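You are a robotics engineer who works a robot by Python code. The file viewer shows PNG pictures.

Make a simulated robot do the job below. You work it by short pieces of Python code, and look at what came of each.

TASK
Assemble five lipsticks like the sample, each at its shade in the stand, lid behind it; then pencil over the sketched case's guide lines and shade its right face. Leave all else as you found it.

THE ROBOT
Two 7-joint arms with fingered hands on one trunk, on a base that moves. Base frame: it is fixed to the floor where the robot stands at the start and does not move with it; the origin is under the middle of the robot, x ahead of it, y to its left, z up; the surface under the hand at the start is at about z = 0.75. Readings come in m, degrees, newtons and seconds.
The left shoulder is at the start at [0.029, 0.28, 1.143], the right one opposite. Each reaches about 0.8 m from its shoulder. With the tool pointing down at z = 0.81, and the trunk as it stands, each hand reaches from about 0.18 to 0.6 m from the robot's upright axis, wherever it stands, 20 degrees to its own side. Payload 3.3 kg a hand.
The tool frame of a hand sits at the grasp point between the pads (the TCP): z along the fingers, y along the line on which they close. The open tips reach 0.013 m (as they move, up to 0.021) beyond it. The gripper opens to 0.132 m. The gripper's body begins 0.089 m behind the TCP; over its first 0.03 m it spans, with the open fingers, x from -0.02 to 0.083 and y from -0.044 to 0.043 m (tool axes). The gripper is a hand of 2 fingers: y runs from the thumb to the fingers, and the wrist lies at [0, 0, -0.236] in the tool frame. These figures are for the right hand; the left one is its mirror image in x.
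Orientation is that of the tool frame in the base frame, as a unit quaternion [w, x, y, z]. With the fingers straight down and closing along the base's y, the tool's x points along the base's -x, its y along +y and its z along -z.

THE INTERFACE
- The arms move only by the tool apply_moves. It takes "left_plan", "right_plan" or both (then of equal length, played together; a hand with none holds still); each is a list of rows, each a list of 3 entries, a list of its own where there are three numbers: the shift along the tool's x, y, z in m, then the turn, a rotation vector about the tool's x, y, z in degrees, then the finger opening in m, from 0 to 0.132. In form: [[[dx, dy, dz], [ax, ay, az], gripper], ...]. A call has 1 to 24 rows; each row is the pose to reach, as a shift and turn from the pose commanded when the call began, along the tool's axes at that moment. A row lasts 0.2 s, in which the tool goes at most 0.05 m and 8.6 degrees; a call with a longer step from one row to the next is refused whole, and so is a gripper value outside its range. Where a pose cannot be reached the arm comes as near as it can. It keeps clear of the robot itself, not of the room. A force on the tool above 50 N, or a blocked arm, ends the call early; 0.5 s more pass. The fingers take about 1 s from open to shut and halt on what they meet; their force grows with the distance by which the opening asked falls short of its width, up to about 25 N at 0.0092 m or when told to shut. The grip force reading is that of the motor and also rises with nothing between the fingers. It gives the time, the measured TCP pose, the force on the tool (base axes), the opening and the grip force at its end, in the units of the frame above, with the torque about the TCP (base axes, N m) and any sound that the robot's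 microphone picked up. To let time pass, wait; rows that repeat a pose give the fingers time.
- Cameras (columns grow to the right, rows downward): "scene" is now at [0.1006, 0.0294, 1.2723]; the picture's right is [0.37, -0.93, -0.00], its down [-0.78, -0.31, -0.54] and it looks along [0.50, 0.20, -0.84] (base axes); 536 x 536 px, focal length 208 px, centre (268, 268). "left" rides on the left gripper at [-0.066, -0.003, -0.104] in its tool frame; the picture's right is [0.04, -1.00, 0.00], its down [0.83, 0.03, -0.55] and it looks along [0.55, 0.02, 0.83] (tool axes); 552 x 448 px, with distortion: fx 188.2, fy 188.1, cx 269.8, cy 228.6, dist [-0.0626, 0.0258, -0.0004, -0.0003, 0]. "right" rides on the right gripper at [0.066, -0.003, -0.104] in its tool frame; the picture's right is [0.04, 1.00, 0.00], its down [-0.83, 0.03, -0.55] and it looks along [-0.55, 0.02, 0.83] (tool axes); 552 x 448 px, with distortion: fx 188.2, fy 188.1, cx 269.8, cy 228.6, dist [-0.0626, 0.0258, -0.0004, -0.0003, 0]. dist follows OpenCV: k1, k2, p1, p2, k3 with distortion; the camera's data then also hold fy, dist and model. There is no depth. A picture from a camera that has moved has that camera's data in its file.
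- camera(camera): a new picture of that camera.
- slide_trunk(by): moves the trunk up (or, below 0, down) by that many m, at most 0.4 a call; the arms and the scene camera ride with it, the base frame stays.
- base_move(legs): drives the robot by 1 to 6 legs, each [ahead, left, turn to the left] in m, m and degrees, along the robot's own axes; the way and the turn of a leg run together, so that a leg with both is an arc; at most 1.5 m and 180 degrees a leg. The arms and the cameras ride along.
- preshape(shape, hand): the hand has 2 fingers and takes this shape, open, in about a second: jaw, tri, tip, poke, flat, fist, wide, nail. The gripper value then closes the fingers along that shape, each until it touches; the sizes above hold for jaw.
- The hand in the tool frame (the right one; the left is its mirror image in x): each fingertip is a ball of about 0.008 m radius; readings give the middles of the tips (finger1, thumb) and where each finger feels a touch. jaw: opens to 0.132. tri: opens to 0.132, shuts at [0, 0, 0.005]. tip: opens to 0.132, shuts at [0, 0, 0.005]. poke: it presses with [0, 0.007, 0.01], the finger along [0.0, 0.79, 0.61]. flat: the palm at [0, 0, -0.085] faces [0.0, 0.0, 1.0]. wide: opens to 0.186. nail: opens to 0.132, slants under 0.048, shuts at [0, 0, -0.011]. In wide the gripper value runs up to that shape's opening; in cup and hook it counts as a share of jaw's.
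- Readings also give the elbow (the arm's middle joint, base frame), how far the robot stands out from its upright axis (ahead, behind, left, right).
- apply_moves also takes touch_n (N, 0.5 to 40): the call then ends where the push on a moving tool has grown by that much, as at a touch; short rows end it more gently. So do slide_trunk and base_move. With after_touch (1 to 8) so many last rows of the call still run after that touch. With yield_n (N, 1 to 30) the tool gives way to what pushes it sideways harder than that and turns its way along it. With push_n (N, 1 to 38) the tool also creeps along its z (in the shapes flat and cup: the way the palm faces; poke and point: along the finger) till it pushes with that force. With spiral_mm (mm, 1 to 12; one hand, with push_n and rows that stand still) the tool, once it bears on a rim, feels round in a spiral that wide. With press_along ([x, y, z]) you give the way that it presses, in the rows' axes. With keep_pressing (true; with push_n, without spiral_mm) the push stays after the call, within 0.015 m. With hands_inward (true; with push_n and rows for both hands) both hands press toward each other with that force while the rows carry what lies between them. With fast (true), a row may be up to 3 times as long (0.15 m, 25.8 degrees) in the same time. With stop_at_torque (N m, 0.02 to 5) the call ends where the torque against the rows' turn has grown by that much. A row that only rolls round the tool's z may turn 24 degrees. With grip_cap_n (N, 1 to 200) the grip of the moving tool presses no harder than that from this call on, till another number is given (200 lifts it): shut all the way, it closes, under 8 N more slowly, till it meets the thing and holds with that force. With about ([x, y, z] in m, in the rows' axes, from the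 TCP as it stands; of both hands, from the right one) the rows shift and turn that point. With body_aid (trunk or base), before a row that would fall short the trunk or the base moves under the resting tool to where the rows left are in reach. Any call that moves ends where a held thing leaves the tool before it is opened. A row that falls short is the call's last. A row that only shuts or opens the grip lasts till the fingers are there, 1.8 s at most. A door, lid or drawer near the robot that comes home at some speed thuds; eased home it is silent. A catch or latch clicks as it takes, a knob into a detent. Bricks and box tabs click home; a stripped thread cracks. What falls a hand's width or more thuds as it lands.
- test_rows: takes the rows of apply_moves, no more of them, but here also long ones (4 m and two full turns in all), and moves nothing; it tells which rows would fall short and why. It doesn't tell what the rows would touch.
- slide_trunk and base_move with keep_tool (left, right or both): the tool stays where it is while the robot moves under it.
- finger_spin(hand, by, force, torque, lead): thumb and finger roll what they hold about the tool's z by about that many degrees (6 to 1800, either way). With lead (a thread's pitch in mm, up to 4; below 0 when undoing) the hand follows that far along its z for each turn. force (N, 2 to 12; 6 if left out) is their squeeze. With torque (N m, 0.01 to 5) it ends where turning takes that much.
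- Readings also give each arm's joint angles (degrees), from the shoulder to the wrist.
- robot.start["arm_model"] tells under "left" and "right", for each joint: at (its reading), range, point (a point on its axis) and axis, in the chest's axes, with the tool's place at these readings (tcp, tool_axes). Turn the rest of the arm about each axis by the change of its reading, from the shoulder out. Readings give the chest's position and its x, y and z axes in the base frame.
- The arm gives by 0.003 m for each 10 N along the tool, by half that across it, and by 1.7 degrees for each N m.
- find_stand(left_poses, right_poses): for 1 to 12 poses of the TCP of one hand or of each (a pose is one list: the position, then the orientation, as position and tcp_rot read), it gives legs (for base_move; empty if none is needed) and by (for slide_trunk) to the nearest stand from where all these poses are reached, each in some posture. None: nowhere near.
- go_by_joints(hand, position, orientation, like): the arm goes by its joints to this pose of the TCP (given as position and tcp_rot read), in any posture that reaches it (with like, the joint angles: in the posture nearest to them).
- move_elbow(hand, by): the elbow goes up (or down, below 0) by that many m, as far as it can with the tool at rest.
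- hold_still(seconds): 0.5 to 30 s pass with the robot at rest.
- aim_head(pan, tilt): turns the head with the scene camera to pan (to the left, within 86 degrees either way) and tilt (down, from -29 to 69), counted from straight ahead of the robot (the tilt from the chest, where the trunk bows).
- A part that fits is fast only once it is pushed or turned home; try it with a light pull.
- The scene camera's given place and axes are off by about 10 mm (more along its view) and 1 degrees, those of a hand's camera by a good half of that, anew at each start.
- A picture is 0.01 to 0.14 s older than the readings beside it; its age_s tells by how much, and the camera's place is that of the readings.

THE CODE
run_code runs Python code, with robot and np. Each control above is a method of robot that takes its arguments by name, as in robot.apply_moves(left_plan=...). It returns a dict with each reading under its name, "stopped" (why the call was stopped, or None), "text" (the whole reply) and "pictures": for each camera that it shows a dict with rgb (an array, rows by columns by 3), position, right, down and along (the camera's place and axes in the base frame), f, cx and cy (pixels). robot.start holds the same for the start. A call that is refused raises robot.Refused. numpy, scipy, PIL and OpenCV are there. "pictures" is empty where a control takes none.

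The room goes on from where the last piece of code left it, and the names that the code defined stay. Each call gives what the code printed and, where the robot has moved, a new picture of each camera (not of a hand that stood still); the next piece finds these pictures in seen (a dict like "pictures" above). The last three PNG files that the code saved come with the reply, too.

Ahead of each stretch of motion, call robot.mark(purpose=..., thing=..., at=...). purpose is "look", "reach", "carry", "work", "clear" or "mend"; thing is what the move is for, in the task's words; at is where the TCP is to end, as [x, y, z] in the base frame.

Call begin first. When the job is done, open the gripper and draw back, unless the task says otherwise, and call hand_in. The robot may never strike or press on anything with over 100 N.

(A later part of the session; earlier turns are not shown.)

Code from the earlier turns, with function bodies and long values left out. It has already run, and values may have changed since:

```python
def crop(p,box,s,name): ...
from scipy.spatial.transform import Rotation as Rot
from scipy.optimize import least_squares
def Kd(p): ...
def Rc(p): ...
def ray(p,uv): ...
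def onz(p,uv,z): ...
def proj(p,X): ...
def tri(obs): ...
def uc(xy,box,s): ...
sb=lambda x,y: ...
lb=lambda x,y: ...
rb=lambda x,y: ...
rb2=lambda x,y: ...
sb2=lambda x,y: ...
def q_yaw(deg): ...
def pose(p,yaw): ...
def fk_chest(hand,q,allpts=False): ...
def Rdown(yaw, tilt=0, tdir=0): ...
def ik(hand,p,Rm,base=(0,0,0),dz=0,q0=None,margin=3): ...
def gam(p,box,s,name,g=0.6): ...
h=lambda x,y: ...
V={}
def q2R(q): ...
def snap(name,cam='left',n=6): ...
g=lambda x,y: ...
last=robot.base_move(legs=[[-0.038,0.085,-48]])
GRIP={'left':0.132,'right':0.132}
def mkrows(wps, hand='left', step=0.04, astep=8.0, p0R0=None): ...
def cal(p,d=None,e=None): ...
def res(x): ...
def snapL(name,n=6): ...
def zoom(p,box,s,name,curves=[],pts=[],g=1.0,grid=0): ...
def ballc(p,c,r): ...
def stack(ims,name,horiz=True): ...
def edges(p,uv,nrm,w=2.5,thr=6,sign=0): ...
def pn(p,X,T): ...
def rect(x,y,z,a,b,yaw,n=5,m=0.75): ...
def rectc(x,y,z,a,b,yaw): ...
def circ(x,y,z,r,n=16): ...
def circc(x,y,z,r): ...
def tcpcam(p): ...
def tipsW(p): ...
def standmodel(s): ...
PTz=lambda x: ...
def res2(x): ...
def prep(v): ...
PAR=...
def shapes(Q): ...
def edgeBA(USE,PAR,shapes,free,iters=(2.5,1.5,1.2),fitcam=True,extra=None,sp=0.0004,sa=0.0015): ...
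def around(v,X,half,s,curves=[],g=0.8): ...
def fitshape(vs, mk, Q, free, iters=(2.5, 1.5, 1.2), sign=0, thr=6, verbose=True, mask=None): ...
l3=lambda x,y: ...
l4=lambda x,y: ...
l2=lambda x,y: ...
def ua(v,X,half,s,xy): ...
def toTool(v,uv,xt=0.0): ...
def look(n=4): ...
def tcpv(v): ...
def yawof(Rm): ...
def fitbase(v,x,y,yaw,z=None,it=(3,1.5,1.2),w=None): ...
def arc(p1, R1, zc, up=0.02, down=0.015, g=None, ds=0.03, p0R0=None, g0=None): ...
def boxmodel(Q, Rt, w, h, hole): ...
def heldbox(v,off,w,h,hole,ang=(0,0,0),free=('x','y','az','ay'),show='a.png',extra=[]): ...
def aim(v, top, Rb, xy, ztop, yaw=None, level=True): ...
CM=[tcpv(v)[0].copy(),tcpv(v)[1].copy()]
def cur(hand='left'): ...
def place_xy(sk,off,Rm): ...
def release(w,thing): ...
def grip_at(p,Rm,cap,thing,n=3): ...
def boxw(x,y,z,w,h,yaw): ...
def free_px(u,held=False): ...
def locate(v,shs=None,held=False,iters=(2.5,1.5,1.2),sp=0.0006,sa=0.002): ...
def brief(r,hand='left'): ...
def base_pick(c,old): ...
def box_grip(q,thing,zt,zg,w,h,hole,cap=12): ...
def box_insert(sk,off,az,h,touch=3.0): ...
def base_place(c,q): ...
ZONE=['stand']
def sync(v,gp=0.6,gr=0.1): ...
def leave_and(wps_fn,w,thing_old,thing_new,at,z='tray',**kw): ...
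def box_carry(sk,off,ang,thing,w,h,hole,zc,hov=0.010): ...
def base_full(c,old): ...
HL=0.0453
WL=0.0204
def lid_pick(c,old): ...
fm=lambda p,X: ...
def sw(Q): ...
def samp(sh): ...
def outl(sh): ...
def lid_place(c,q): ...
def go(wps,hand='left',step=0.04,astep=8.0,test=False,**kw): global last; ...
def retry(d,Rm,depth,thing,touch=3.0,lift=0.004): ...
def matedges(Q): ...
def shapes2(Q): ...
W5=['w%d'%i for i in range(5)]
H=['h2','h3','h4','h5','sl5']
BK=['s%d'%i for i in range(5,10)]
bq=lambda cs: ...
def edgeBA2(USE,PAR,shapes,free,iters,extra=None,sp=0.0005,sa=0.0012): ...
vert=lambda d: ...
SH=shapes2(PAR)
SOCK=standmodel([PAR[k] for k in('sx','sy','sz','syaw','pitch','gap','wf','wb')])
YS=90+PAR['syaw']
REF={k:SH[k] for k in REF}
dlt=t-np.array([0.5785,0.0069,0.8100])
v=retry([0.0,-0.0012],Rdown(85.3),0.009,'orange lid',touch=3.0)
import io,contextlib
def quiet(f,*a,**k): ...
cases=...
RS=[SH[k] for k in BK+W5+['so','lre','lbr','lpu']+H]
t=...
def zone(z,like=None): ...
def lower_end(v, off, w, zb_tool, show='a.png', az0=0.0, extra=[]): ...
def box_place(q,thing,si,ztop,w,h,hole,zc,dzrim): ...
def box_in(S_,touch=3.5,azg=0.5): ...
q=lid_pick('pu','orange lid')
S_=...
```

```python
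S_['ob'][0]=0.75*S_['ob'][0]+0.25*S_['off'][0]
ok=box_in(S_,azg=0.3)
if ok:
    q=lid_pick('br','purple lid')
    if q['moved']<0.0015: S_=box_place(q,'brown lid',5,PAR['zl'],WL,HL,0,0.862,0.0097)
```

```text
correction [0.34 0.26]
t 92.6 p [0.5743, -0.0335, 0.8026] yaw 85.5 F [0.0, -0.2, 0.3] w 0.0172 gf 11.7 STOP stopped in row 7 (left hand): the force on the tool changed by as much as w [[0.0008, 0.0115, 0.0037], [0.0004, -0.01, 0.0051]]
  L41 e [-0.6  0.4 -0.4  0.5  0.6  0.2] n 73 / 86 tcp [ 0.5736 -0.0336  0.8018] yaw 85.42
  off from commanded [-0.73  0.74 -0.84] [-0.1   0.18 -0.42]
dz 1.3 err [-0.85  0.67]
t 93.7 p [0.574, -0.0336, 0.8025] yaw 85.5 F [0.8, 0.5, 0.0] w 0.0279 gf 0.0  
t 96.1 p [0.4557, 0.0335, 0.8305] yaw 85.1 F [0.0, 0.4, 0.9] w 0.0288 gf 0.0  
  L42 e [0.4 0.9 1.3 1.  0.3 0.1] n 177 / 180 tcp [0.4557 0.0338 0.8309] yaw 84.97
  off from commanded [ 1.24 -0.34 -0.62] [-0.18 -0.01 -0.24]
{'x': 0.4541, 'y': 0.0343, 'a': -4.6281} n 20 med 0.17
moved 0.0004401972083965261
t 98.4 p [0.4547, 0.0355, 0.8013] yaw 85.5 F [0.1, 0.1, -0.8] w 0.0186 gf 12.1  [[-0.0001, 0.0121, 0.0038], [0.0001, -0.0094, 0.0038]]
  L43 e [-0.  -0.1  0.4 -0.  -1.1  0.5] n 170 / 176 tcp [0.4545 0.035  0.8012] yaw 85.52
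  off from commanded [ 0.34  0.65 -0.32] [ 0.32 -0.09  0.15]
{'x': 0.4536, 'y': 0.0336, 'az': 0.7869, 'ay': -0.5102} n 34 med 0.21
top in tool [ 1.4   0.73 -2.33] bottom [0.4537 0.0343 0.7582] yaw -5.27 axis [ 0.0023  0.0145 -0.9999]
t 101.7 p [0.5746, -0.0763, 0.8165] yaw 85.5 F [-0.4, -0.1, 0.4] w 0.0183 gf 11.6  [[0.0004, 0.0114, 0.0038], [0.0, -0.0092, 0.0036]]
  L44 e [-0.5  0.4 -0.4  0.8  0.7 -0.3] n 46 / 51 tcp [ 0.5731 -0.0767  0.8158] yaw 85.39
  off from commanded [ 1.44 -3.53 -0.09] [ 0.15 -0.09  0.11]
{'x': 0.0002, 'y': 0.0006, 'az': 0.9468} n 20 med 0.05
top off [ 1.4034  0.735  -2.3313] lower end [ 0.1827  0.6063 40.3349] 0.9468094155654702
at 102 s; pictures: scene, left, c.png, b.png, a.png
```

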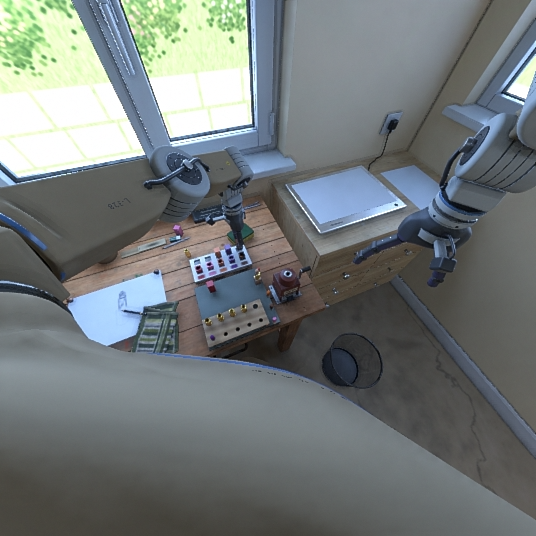

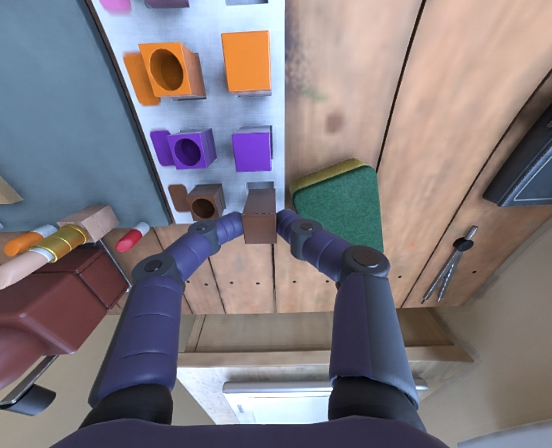

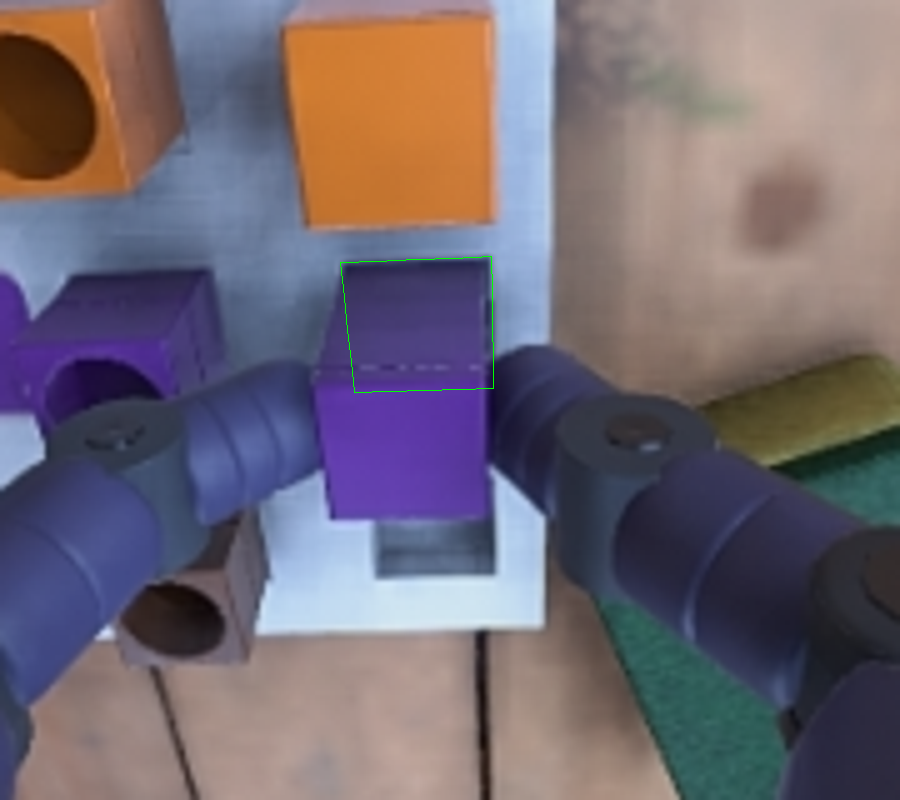

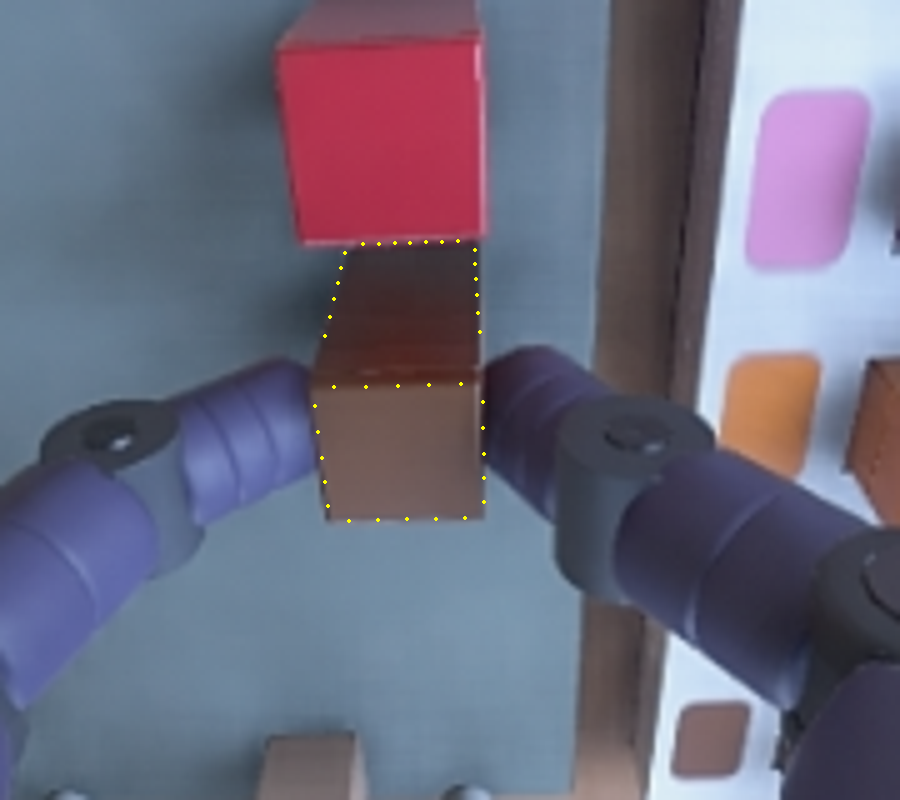

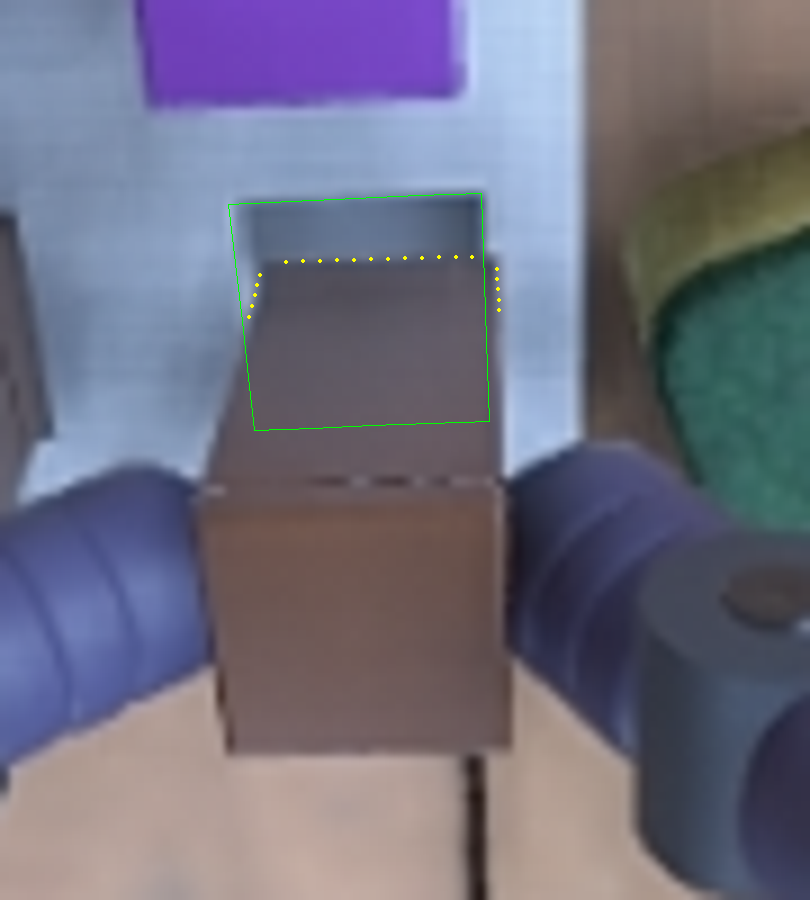

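```python
print(last['left_joint angles'],last['chest position'],last['chest axes'])
S_['ob'][0]=0.75*S_['ob'][0]+0.25*S_['off'][0]
def box_fine(S_,dz=0.002,azg=0.3):
    sk=S_['sk'];Rm=Rdown(YS+azg*S_['az']);pp=np.array([sk[0],sk[1],0])-np.r_[(Rm@np.r_[S_['ob'][:2],0])[:2],0];z0=CM[0][2]
    go([(pp+[0,0,z0],Rm,None),(pp+[0,0,z0-dz],Rm,None,2)])
    v=look();locate(v,held=True);sync(v,0.7);zoom(v,(220,160,310,260),9,'a.png',[rectc(*sk)],g=0.85)
box_fine(S_);print(last['left_joint angles'],last['chest position'])
```

```text
[76.4, 6.3, -129.3, 19.6, -58.8, 30.8, -19.1] [0.0056, 0.0859, 1.2756] [[0.6686, -0.7435, -0.014], [0.7436, 0.6686, -0.0005], [0.0097, -0.01, 0.9999]]
t 102.8 p [0.5723, -0.0729, 0.8127] yaw 85.5 F [-1.0, 0.4, -0.2] w 0.0183 gf 11.9  [[0.0001, 0.0121, 0.0039], [0.0001, -0.0088, 0.0043]]
  L45 e [-0.  -0.2  0.2 -0.3  0.3  0.2] n 47 / 53 tcp [ 0.5717 -0.0743  0.8129] yaw 85.45
  off from commanded [ 0.17 -0.97 -0.92] [ 0.1  -0.19 -0.11]
[76.1, 7.0, -126.6, 20.1, -59.8, 28.3, -20.6] [0.0055, 0.0859, 1.2756]
at 103 s; pictures: scene, a.png
```

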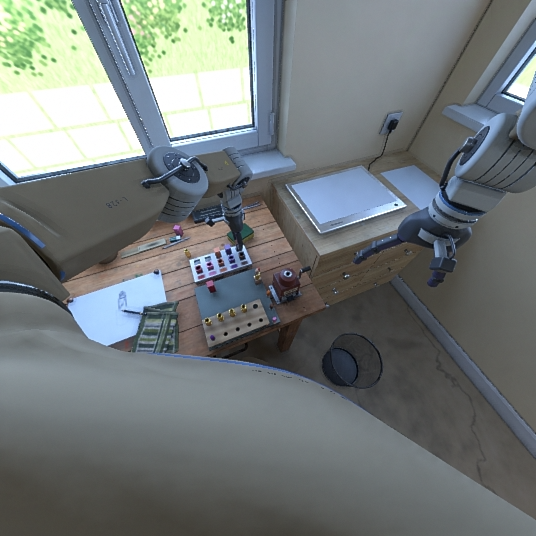

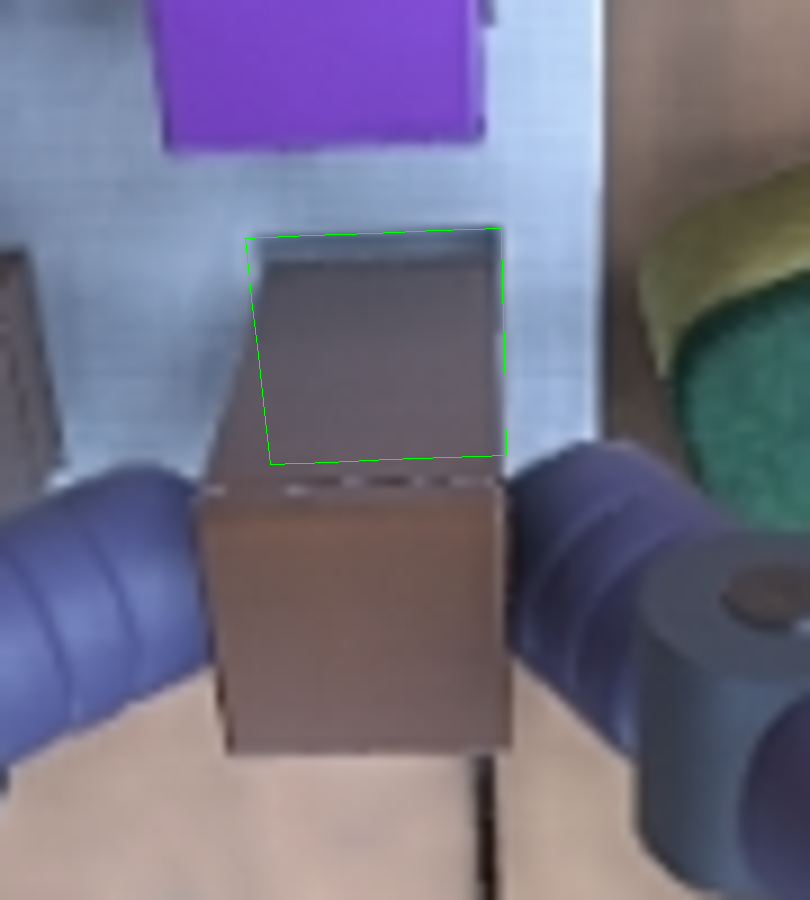

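```python
ok=box_in(S_,azg=0.3);print(ok,last['left_joint angles'])
```

```text
correction [-0.12  0.68]
t 104.8 p [0.572, -0.0724, 0.8021] yaw 85.5 F [-0.3, 0.5, 0.5] w 0.0188 gf 11.8 STOP stopped in row 7 (left hand): the force on the tool changed by as much as w [[-0.0005, 0.0125, 0.004], [0.0001, -0.0091, 0.0039]]
  L46 e [-0.3 -0.1 -0.1 -0.1  0.4  0.4] n 32 / 45 tcp [ 0.5711 -0.0728  0.802 ] yaw 85.43
  off from commanded [-0.43  0.48 -0.07] [ 0.17 -0.13 -0.14]
dz 0.9 err [-0.34  0.6 ]
True [74.7, 6.1, -130.5, 19.0, -56.6, 31.2, -18.0]
at 105 s; pictures: scene, left, c.png
```

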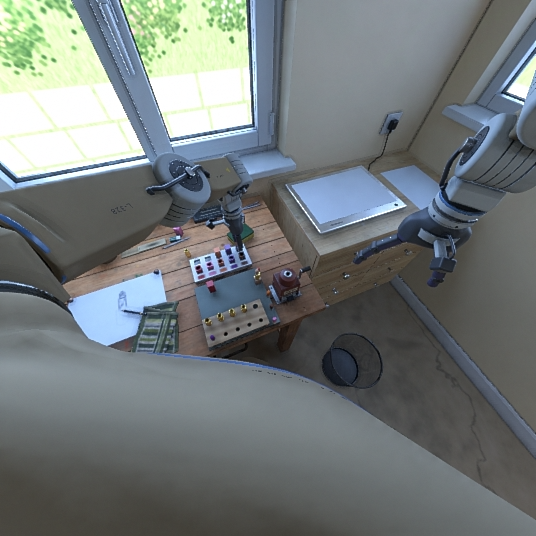

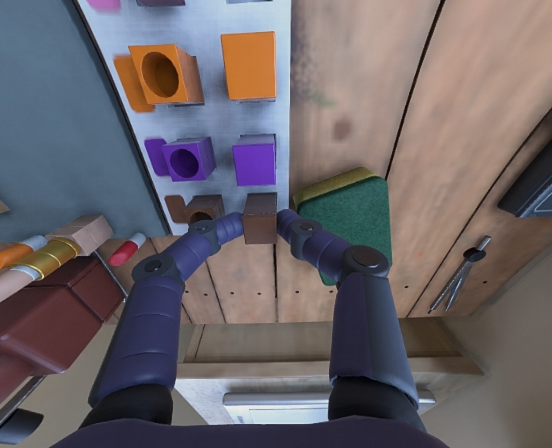

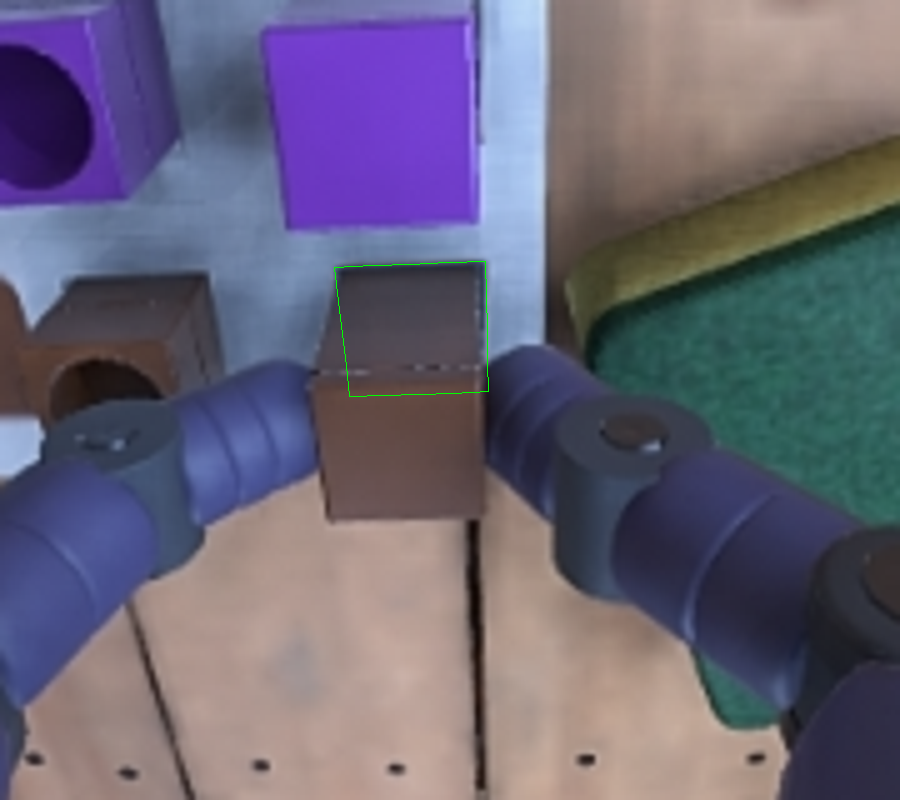

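```python
Xp=np.array([0.76,0.112,0.78])
for vv in V:
    if vv[0]=='L':
        p=cal(vv);cc=(Xp-p['position'])@Rc(p);u=proj(p,Xp)[0]
        if cc[2]>0 and abs(cc[0]/cc[2])<1.9 and -10<u[0]<562 and 0<u[1]<448: print(vv,u.round())
snap('S6','scene',10)
stack([stack([around('L4',Xp,45,6),around('L2',Xp,45,6)],'a.png'),stack([around(V['R1'],Xp,22,12.2),around(V['S6'],Xp,22,12.2)],'a.png')],'a.png',False);
```

```text
at 105 s; pictures: a.png
```

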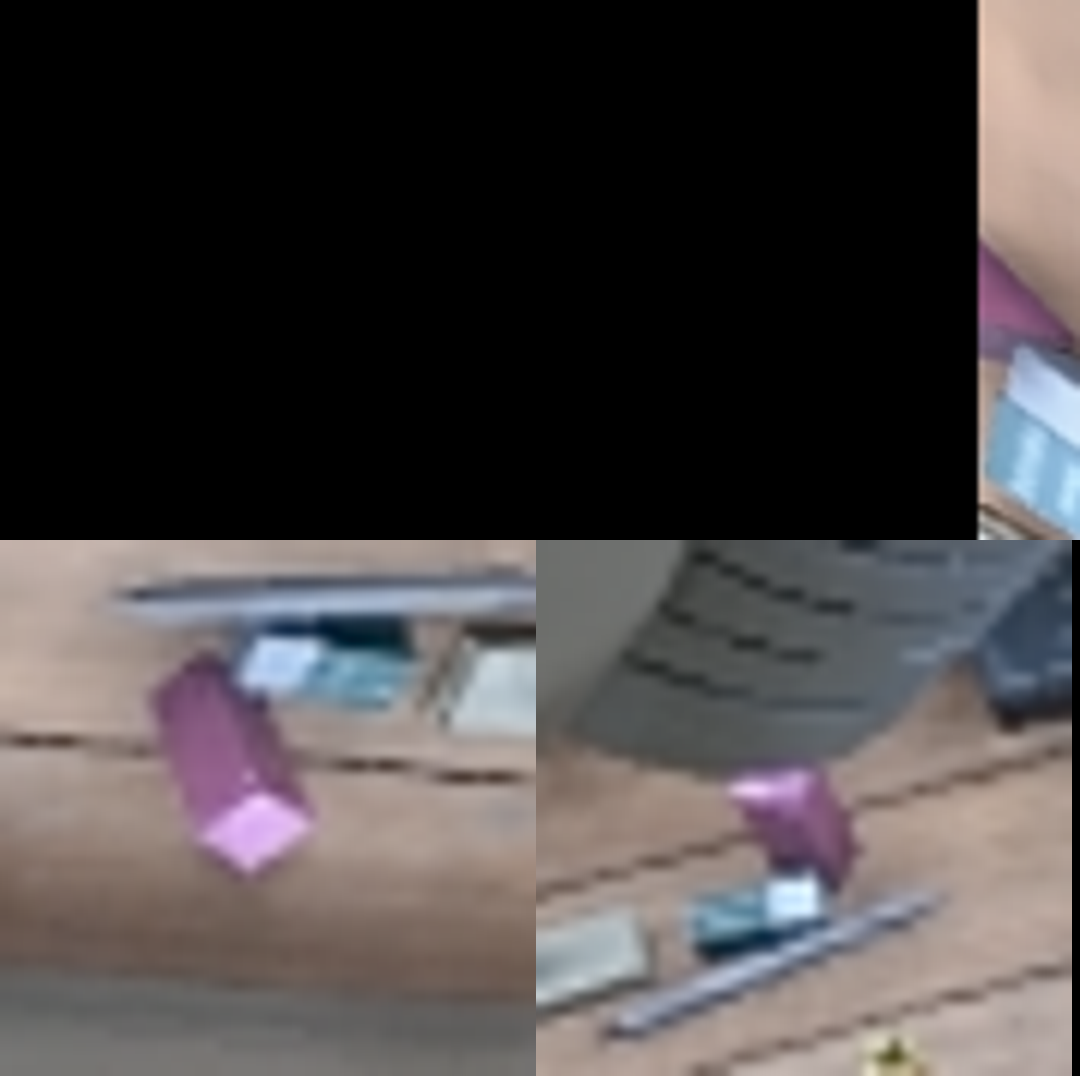

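```python
r1=lambda x,y:uc((x,y),(240,170),6)
corr=[(r1(318,170),'w0'),(r1(423,184),'w1'),(r1(526,197),'w2'),(r1(628,210),'w3'),(r1(728,223),'w4'),(r1(283,326),'s5'),(r1(664,368),'s9'),(r1(303,231),'s0')]
Xc=[samp(SH[k])[0].mean(0) for u,k in corr];Uc=[u for u,k in corr]
g=lambda x,y:uc((x,y),(120,0),3.6)
for u,k in [(g(735,398),'sl5'),(g(765,271),'h5'),(g(1001,315),'h2')]: Xc.append(samp(SH[k])[0].mean(0));Uc.append(u)
s=least_squares(lambda e:np.r_[(proj(cal('R1',None,e),Xc)-np.array(Uc)).ravel(),e[:3]/0.02,e[3:]/0.03],np.zeros(6),x_scale=0.001);print(s.x*1000,s.fun[:-6].std())
V['R1']['e']=s.x
pR=cal('R1');u0=proj(V['R1'],Xp)[0];bx=(round(u0[0]-22),round(u0[1]-22))
C=onz(pR,[uc((x,y-540),bx,12.2) for x,y in [(197,840),(253,793),(316,828),(250,876)]],0.795);print(C,C.mean(0))
Qp=fitshape([pR],lambda Q:[('r',(Q['x'],Q['y'],0.795,0.0204,0.0204,Q['a']))],dict(x=C.mean(0)[0],y=C.mean(0)[1],a=35),['x','y','a'],(1.5,1.2))
print('bottom corner R1',onz(pR,uc((203,653-540),bx,12.2),0.75),'eraser',onz(pR,[uc((x,y-540),bx,12.2) for x,y in [(255,637),(237,685),(412,660),(390,710)]],0.762))
for yaw,td in [(90+Qp['a'],Qp['a']-90),(Qp['a'],Qp['a']),(Qp['a']+180,Qp['a'])]:
    print(yaw,td,[(t,float(round(ik('left',(Qp['x'],Qp['y'],0.793),Rdown(yaw,t,td),(0,0.09,-48),0.13,last['left_joint angles'],4)[1],1))) for t in (0,10,15,20,25,30)])
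```

```text
[  5.8571   1.2668   1.4893  -0.6863 -10.7019   9.1566] 0.12724810674957832
[[0.7677 0.0947 0.795 ]
 [0.7502 0.1037 0.795 ]
 [0.7623 0.1226 0.795 ]
 [0.7807 0.1114 0.795 ]] [0.7653 0.1081 0.795 ]
{'x': 0.7638, 'y': 0.1082, 'a': 52.179} n 20 med 0.07
bottom corner R1 [0.7506 0.105  0.75  ] eraser [[0.732  0.1095 0.762 ]
 [0.749  0.1096 0.762 ]
 [0.7385 0.1512 0.762 ]
 [0.7566 0.1513 0.762 ]]
142.17896139124932 -37.82103860875069 [(0, 37.5), (10, 12.0), (15, 0.0), (20, 0.0), (25, 0.0), (30, 0.0)]
52.17896139124931 52.17896139124931 [(0, 37.5), (10, 33.9), (15, 33.3), (20, 33.7), (25, 35.1), (30, 37.3)]
232.17896139124932 52.17896139124931 [(0, 37.6), (10, 33.9), (15, 20.7), (20, 19.4), (25, 19.1), (30, 19.9)]
at 105 s; pictures: none, as the robot has not moved
```

```python
stack([zoom(V['S0'],(185,100,235,150),8,None),zoom(V['S1'],(185,120,235,170),8,None)],'a.png')
print(tri([(V['S0'],(200.0,118.6)),(V['S1'],(206,146))]))
zoom(V['R1'],(240,270,380,370),6,'b.png');
for z in (0.85,0.88,0.91,0.94): print(z,onz(pR,[(320,314),(320,328)],z)[:,:2].ravel(),onz(V['S2'],[(190,181),(190,189)],z)[:,:2].ravel())
zoom(V['S2'],(130,140,310,250),6,'c.png');
```

```text
(array([1.0223, 0.7542, 0.8209]), [1.0, 0.9])
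0.85 [0.8196 0.0409 0.8965 0.0571] [ 0.9419 -0.0056  0.889   0.0084]
0.88 [0.7709 0.0243 0.8402 0.0389] [ 0.8952 -0.0029  0.8452  0.0102]
0.91 [0.7223 0.0078 0.7839 0.0207] [ 0.8485 -0.0003  0.8013  0.0121]
0.94 [ 0.6736 -0.0088  0.7276  0.0026] [0.8017 0.0024 0.7575 0.014 ]
at 105 s; pictures: a.png, b.png, c.png
```

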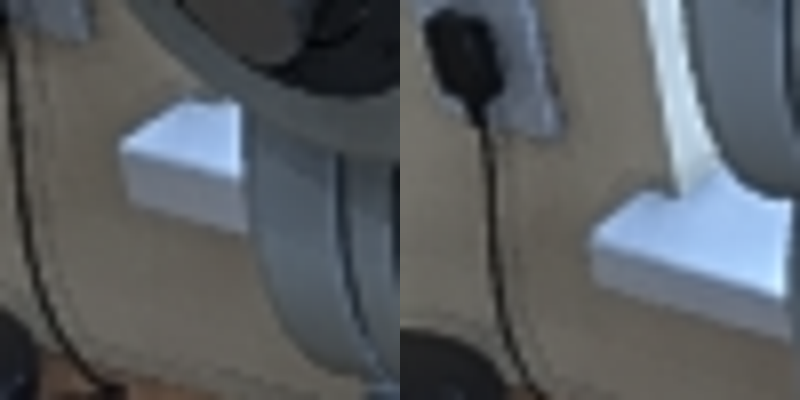

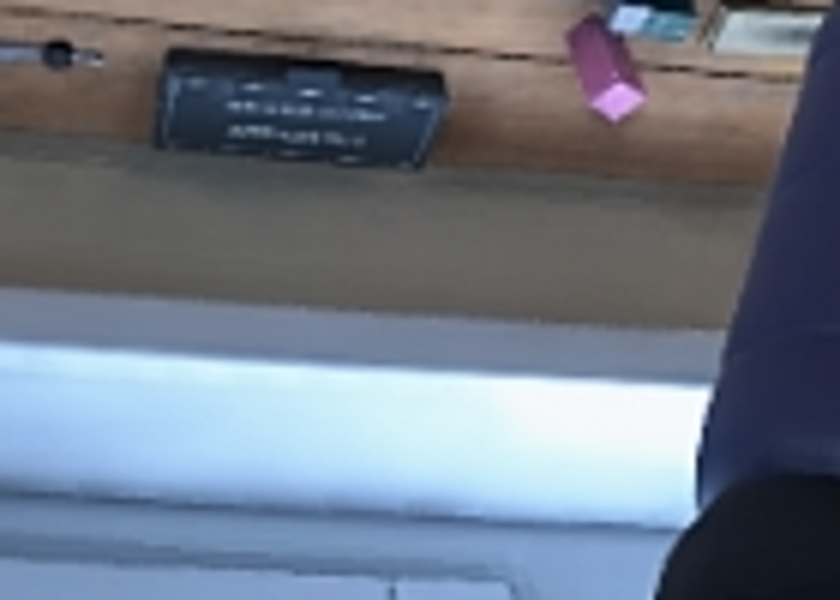

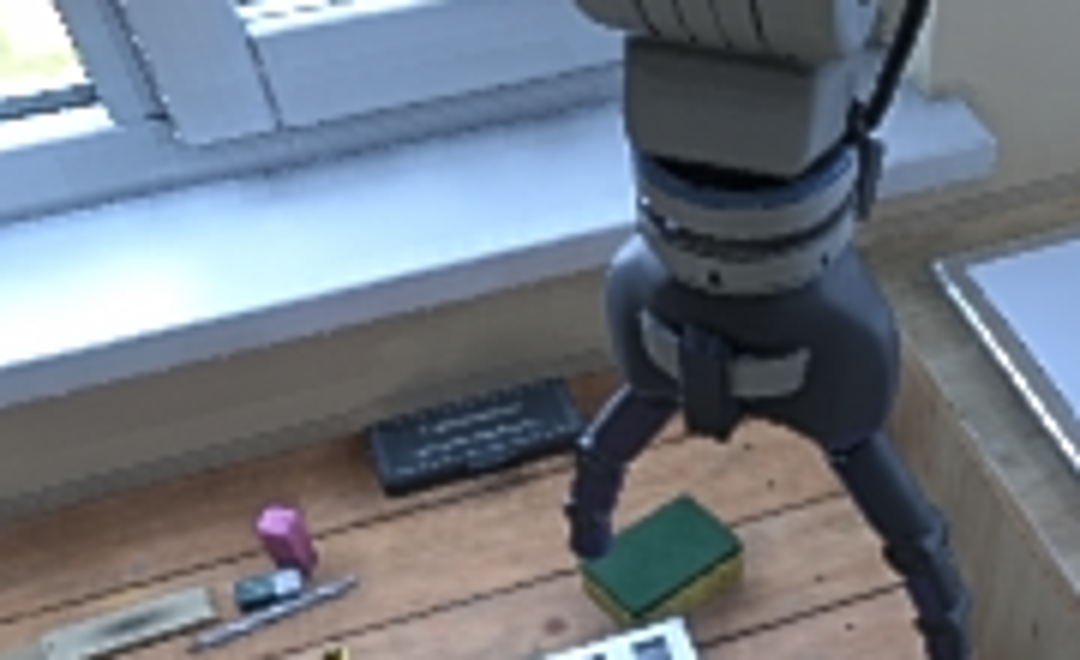

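```python
TILT=20
def Rlid(a): return Rdown(90+a,TILT,a-90)
Rp=Rlid(Qp['a']);gp=np.array([Qp['x'],Qp['y'],0.795-0.0075])-0.005*Rp[:,2]
robot.mark(purpose='clear',thing='brown lid',at=CM[0].tolist());GRIP['left']=0.029
go([(None,None,0.029)])
CM[0]=CM[0]-[0.001,-0.003,0]
wps=arc(gp+[0,0,0.045],Rp,0.852,up=0.015,g=0.034)+[(gp+[0,0,0.032],Rp,None,2)]
go(wps,test=True);go(wps+[(gp,Rp,None)],test=True)
```

```text
t 106.3 p [0.5721, -0.0723, 0.8019] yaw 85.5 F [0.3, 0.2, -0.8] w 0.0302 gf 0.1  
14 ['every row is in reach', 'left fingertips at the last pose, as now bent (base frame): [[0.751, 0.091, 0.82], [0.778, 0.127, 0.821]]']
15 ['every row is in reach', 'left fingertips at the last pose, as now bent (base frame): [[0.751, 0.091, 0.788], [0.778, 0.127, 0.789]]']
at 106 s; pictures: scene, left
```

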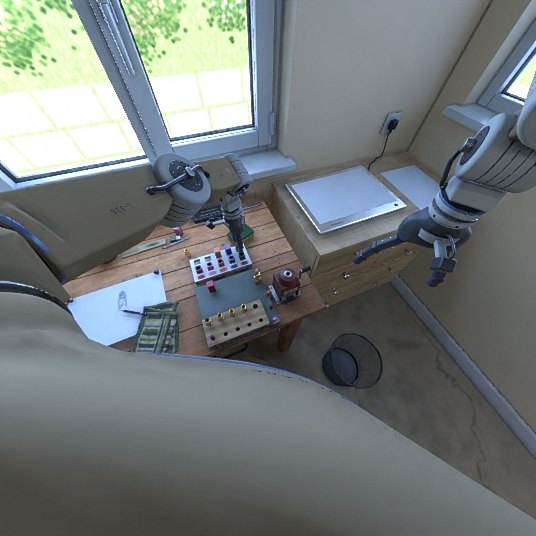

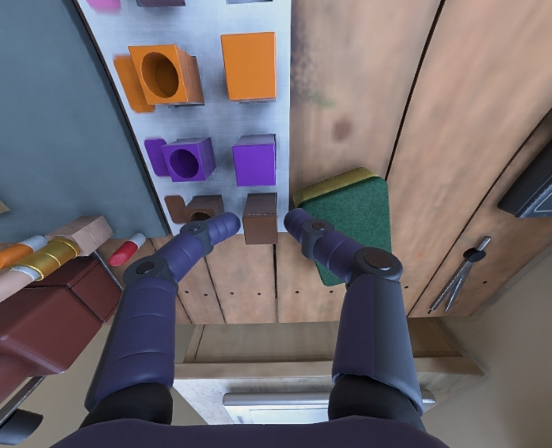

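```python
robot.mark(purpose='reach',thing='pink lid',at=gp.tolist())
go(wps);v=look();print(last['left_joint angles'])
sync(v,0,0)
Qp2=fitshape([v],lambda Q:[('r',(Q['x'],Q['y'],0.795,0.0204,0.0204,Q['a']))],dict(x=Qp['x'],y=Qp['y'],a=Qp['a']),['x','y','a'],(4,2,1.2))
zoom(v,(190,120,340,270),6,'a.png',boxw(Qp2['x'],Qp2['y'],0.795,0.0204,0.0453,Qp2['a']));
```

```text
t 110.3 p [0.7629, 0.1069, 0.8257] yaw 142.4 F [-0.2, -0.1, 0.5] w 0.0351 gf 0.0  
[66.5, 47.9, -88.2, 34.2, -47.2, 4.8, -1.1]
  off from commanded [-0.02 -2.72  1.76] [-0.09 -0.16  0.08]
{'x': 0.7631, 'y': 0.1083, 'a': 56.2423} n 20 med 0.13
at 110 s; pictures: scene, left, a.png
```

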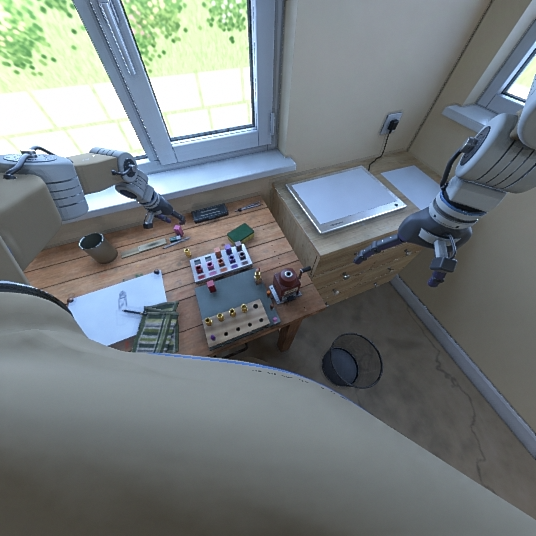

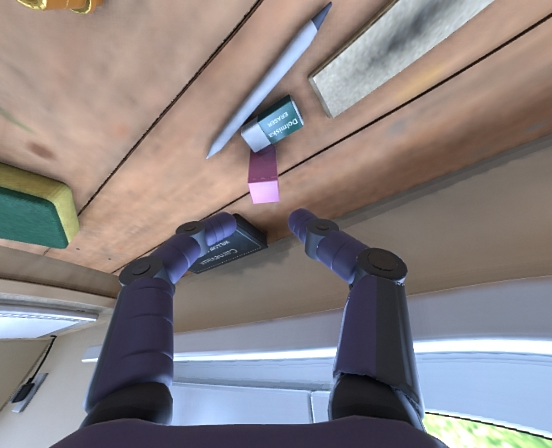

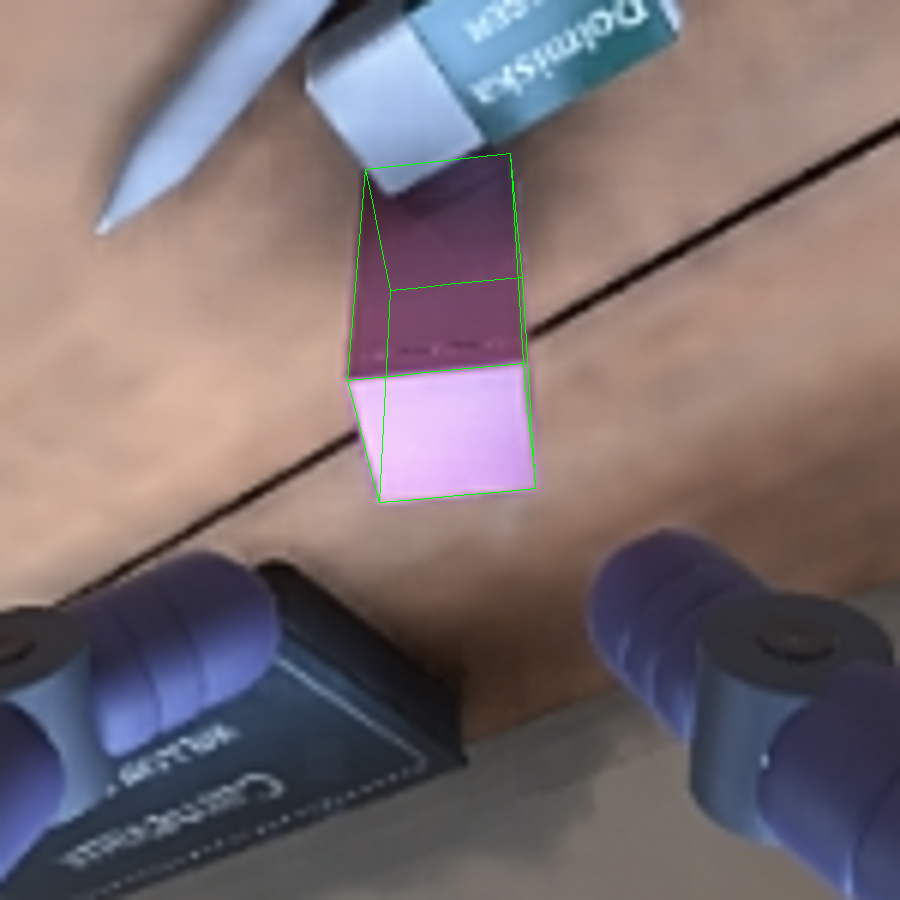

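```python
sync(v,0.7,0);vh=v
Rp=Rlid(Qp2['a']);gp=np.array([Qp2['x'],Qp2['y'],0.7955-0.0075])-0.005*Rp[:,2]
robot.mark(purpose='reach',thing='pink lid',at=gp.tolist())
go([(gp+[0,0,0.022],Rp,None,1),(gp,Rp,0.031,4),(None,None,0.0)],grip_cap_n=14)
v=look();sync(v,0.7);vg=v
Qp3=fitshape([v],lambda Q:[boxmodel(Q,Rdown(90+Qp2['a']),0.0204,0.0453,0)[:2]],dict(x=Qp2['x'],y=Qp2['y'],z=0.7955,ax=0,ay=0,az=0),['x','y','az'],(2.5,1.5,1.2))
zoom(v,(190,120,340,270),6,'a.png',boxw(Qp3['x'],Qp3['y'],0.7955,0.0204,0.0453,Qp2['a']-Qp3['az']));
t,Rt=tcpv(v);offp=Rt.T@(np.array([Qp3['x'],Qp3['y'],0.7955])-t);print(offp*1000,t)
```

```text
off from commanded [-0.02 -2.72  1.76] [-0.09 -0.16  0.08]
t 113.7 p [0.7627, 0.1107, 0.7907] yaw 146.0 F [0.0, -1.2, 0.0] w 0.0173 gf 13.9  [[0.0006, 0.0098, 0.0054], [-0.0004, -0.0124, 0.0047]]
  off from commanded [ 0.48  0.85 -1.4 ] [-0.02  0.02 -0.38]
{'x': 0.763, 'y': 0.1099, 'az': 0.3618} n 37 med 0.27
[ 2.217 -0.383 -3.661] [0.7621 0.1101 0.7913]
at 114 s; pictures: scene, left, a.png
```

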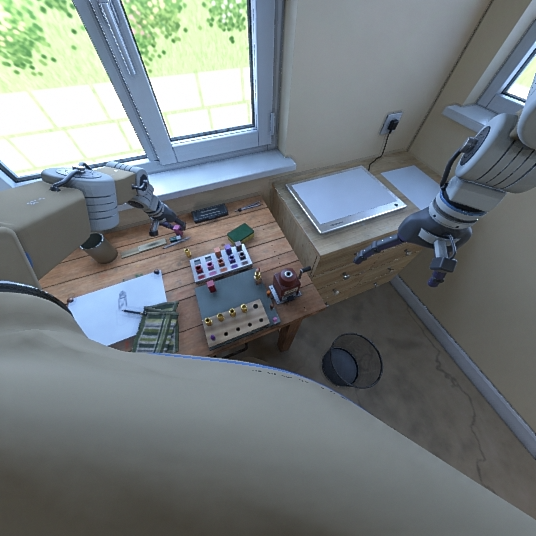

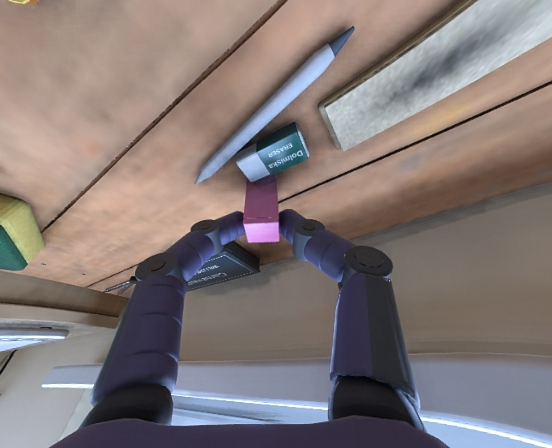

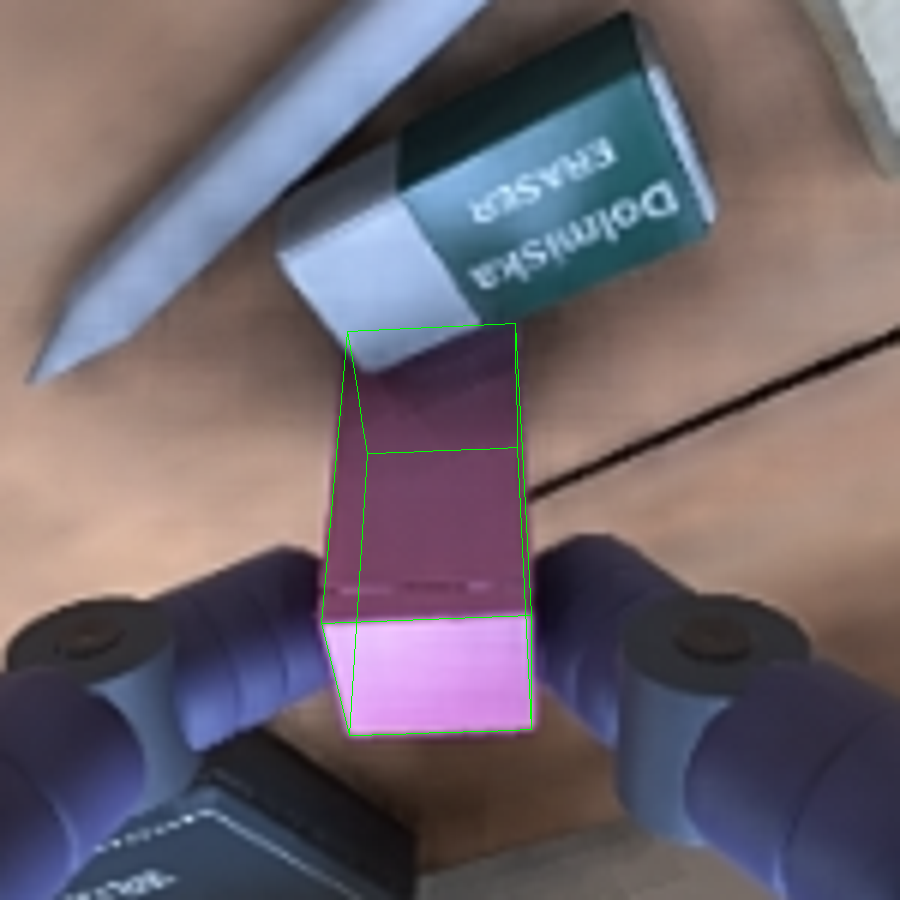

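```python
sk=SOCK[8];a_in=Qp2['a']-Qp3['az'];dR=Rot.from_euler('z',PAR['syaw']-a_in,degrees=True).as_matrix()
Rq=dR@Rp;topw=Rq@offp;pp=np.array([sk[0]-topw[0],sk[1]-topw[1]+0.0008,0]);zh=0.816
robot.mark(purpose='carry',thing='pink lid',at=[pp[0],pp[1],0.801])
wps=arc(pp+[0,0,zh+0.012],Rq,0.862,up=0.012,down=0.012)+[(pp+[0,0,zh],Rq,None,4)]
go(wps,test=True);go(wps)
v=look();locate(v,held=True);sync(v,0.85)
t,Rt=tcpv(v);tw=t+Rt@offp
Q4=fitshape([v],lambda Q:[boxmodel(Q,Rdown(YS),0.0204,Q['h'],0)[:2]],dict(x=tw[0],y=tw[1],z=tw[2],ax=0,ay=0,az=0,h=0.0453),['x','y','az','h'],(2.5,1.5,1.2))
print('top err',(Q4['x']-sk[0])*1000,(Q4['y']-sk[1])*1000,'top z',tw[2])
zoom(v,(210,140,320,260),8,'a.png',boxw(Q4['x'],Q4['y'],tw[2],0.0204,Q4['h'],PAR['syaw']-Q4['az'])+[rectc(*sk)]);
```

```text
17 ['every row is in reach', 'left fingertips at the last pose, as now bent (base frame): [[0.565, 0.048, 0.811], [0.596, 0.046, 0.812]]']
t 118.1 p [0.5797, 0.0487, 0.8161] yaw 85.6 F [-0.4, 0.8, -0.3] w 0.0176 gf 14.4  [[0.0004, 0.0096, 0.0061], [0.0006, -0.0114, 0.004]]
  L49 e [-0.1 -0.5 -0.   0.8  0.2  0.4] n 128 / 156 tcp [0.5793 0.0479 0.8165] yaw 85.57
  off from commanded [-1.18  0.54  0.48] [-0.04 -0.08 -0.04]
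{'x': 0.5797, 'y': 0.0475, 'az': -0.4086, 'h': 0.0451} n 35 med 0.15
top err -1.0802929611154477 1.738547402692199 top z 0.8206805743945335
at 118 s; pictures: scene, left, a.png
```

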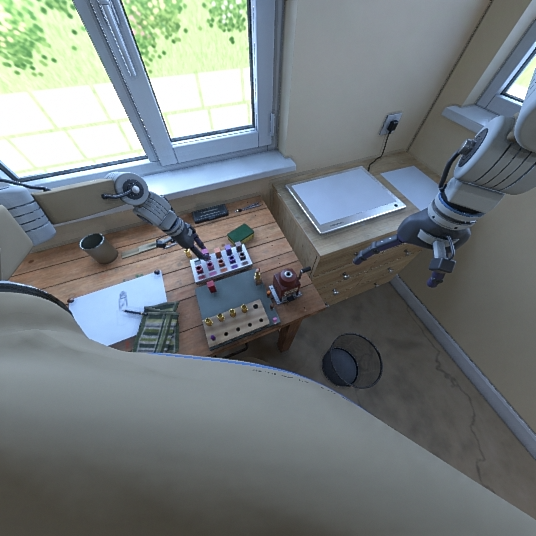

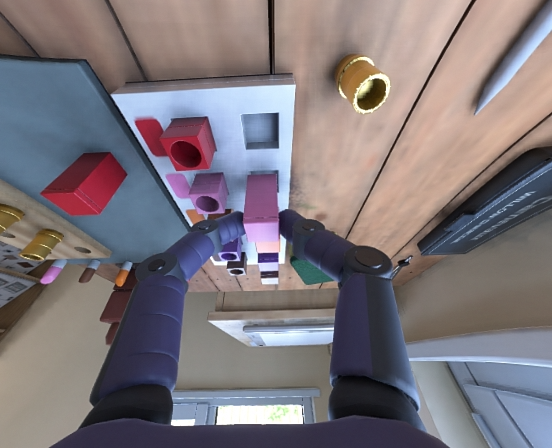

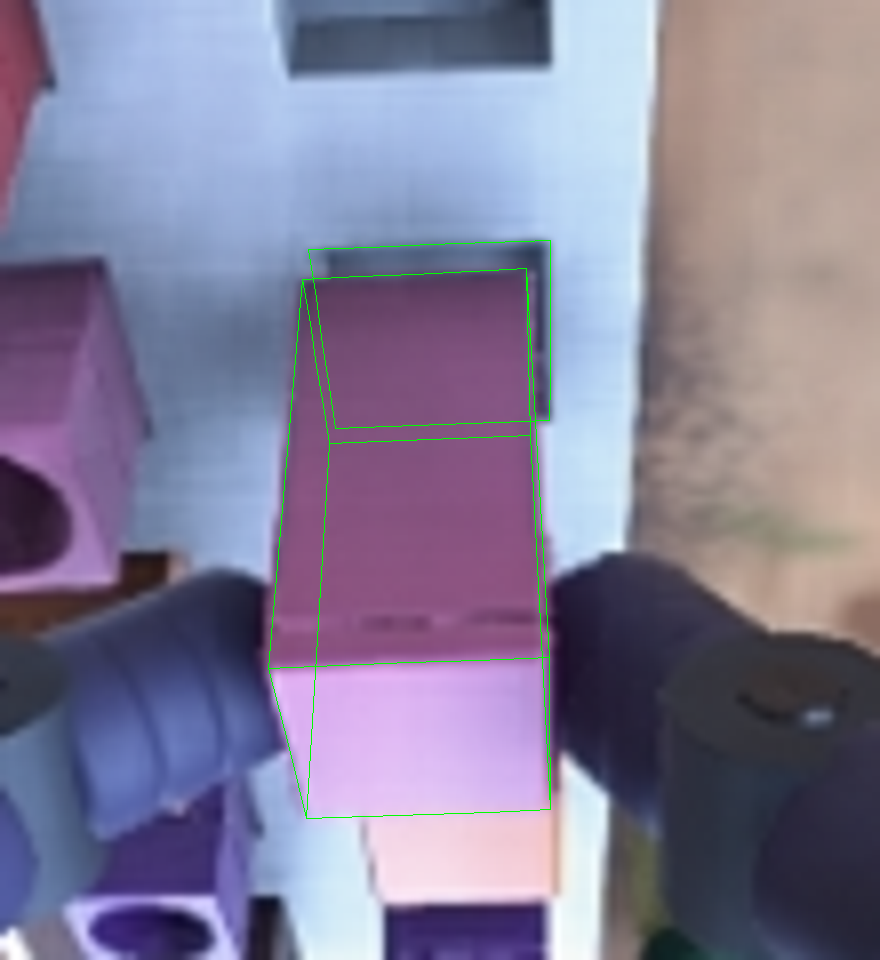

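```python
p=CM[0]+[0.0009,-0.0021,0]
go([(p-[0,0,0.0003],Rq,None),(np.r_[p[:2],0.796],Rq,None,7)],touch_n=3.0)
v=look();locate(v,held=True);sync(v,0.7)
zoom(v,(210,140,320,260),8,'a.png',[rectc(*sk)]);
```

```text
t 120.3 p [0.5823, 0.0481, 0.8015] yaw 85.6 F [-0.7, 0.2, 1.1] w 0.0176 gf 14.4 STOP stopped in row 8 (left hand): the force on the tool changed by as much as w [[0.0011, 0.0099, 0.0053], [-0.0003, -0.0104, 0.004]]
  L50 e [-0.1 -0.6 -0.   0.4  0.7  0.6] n 121 / 140 tcp [0.5813 0.0459 0.8008] yaw 85.59
  off from commanded [-1.04 -2.17 -0.7 ] [-0.04 -0.14  0.  ]
at 120 s; pictures: scene, left, a.png
```

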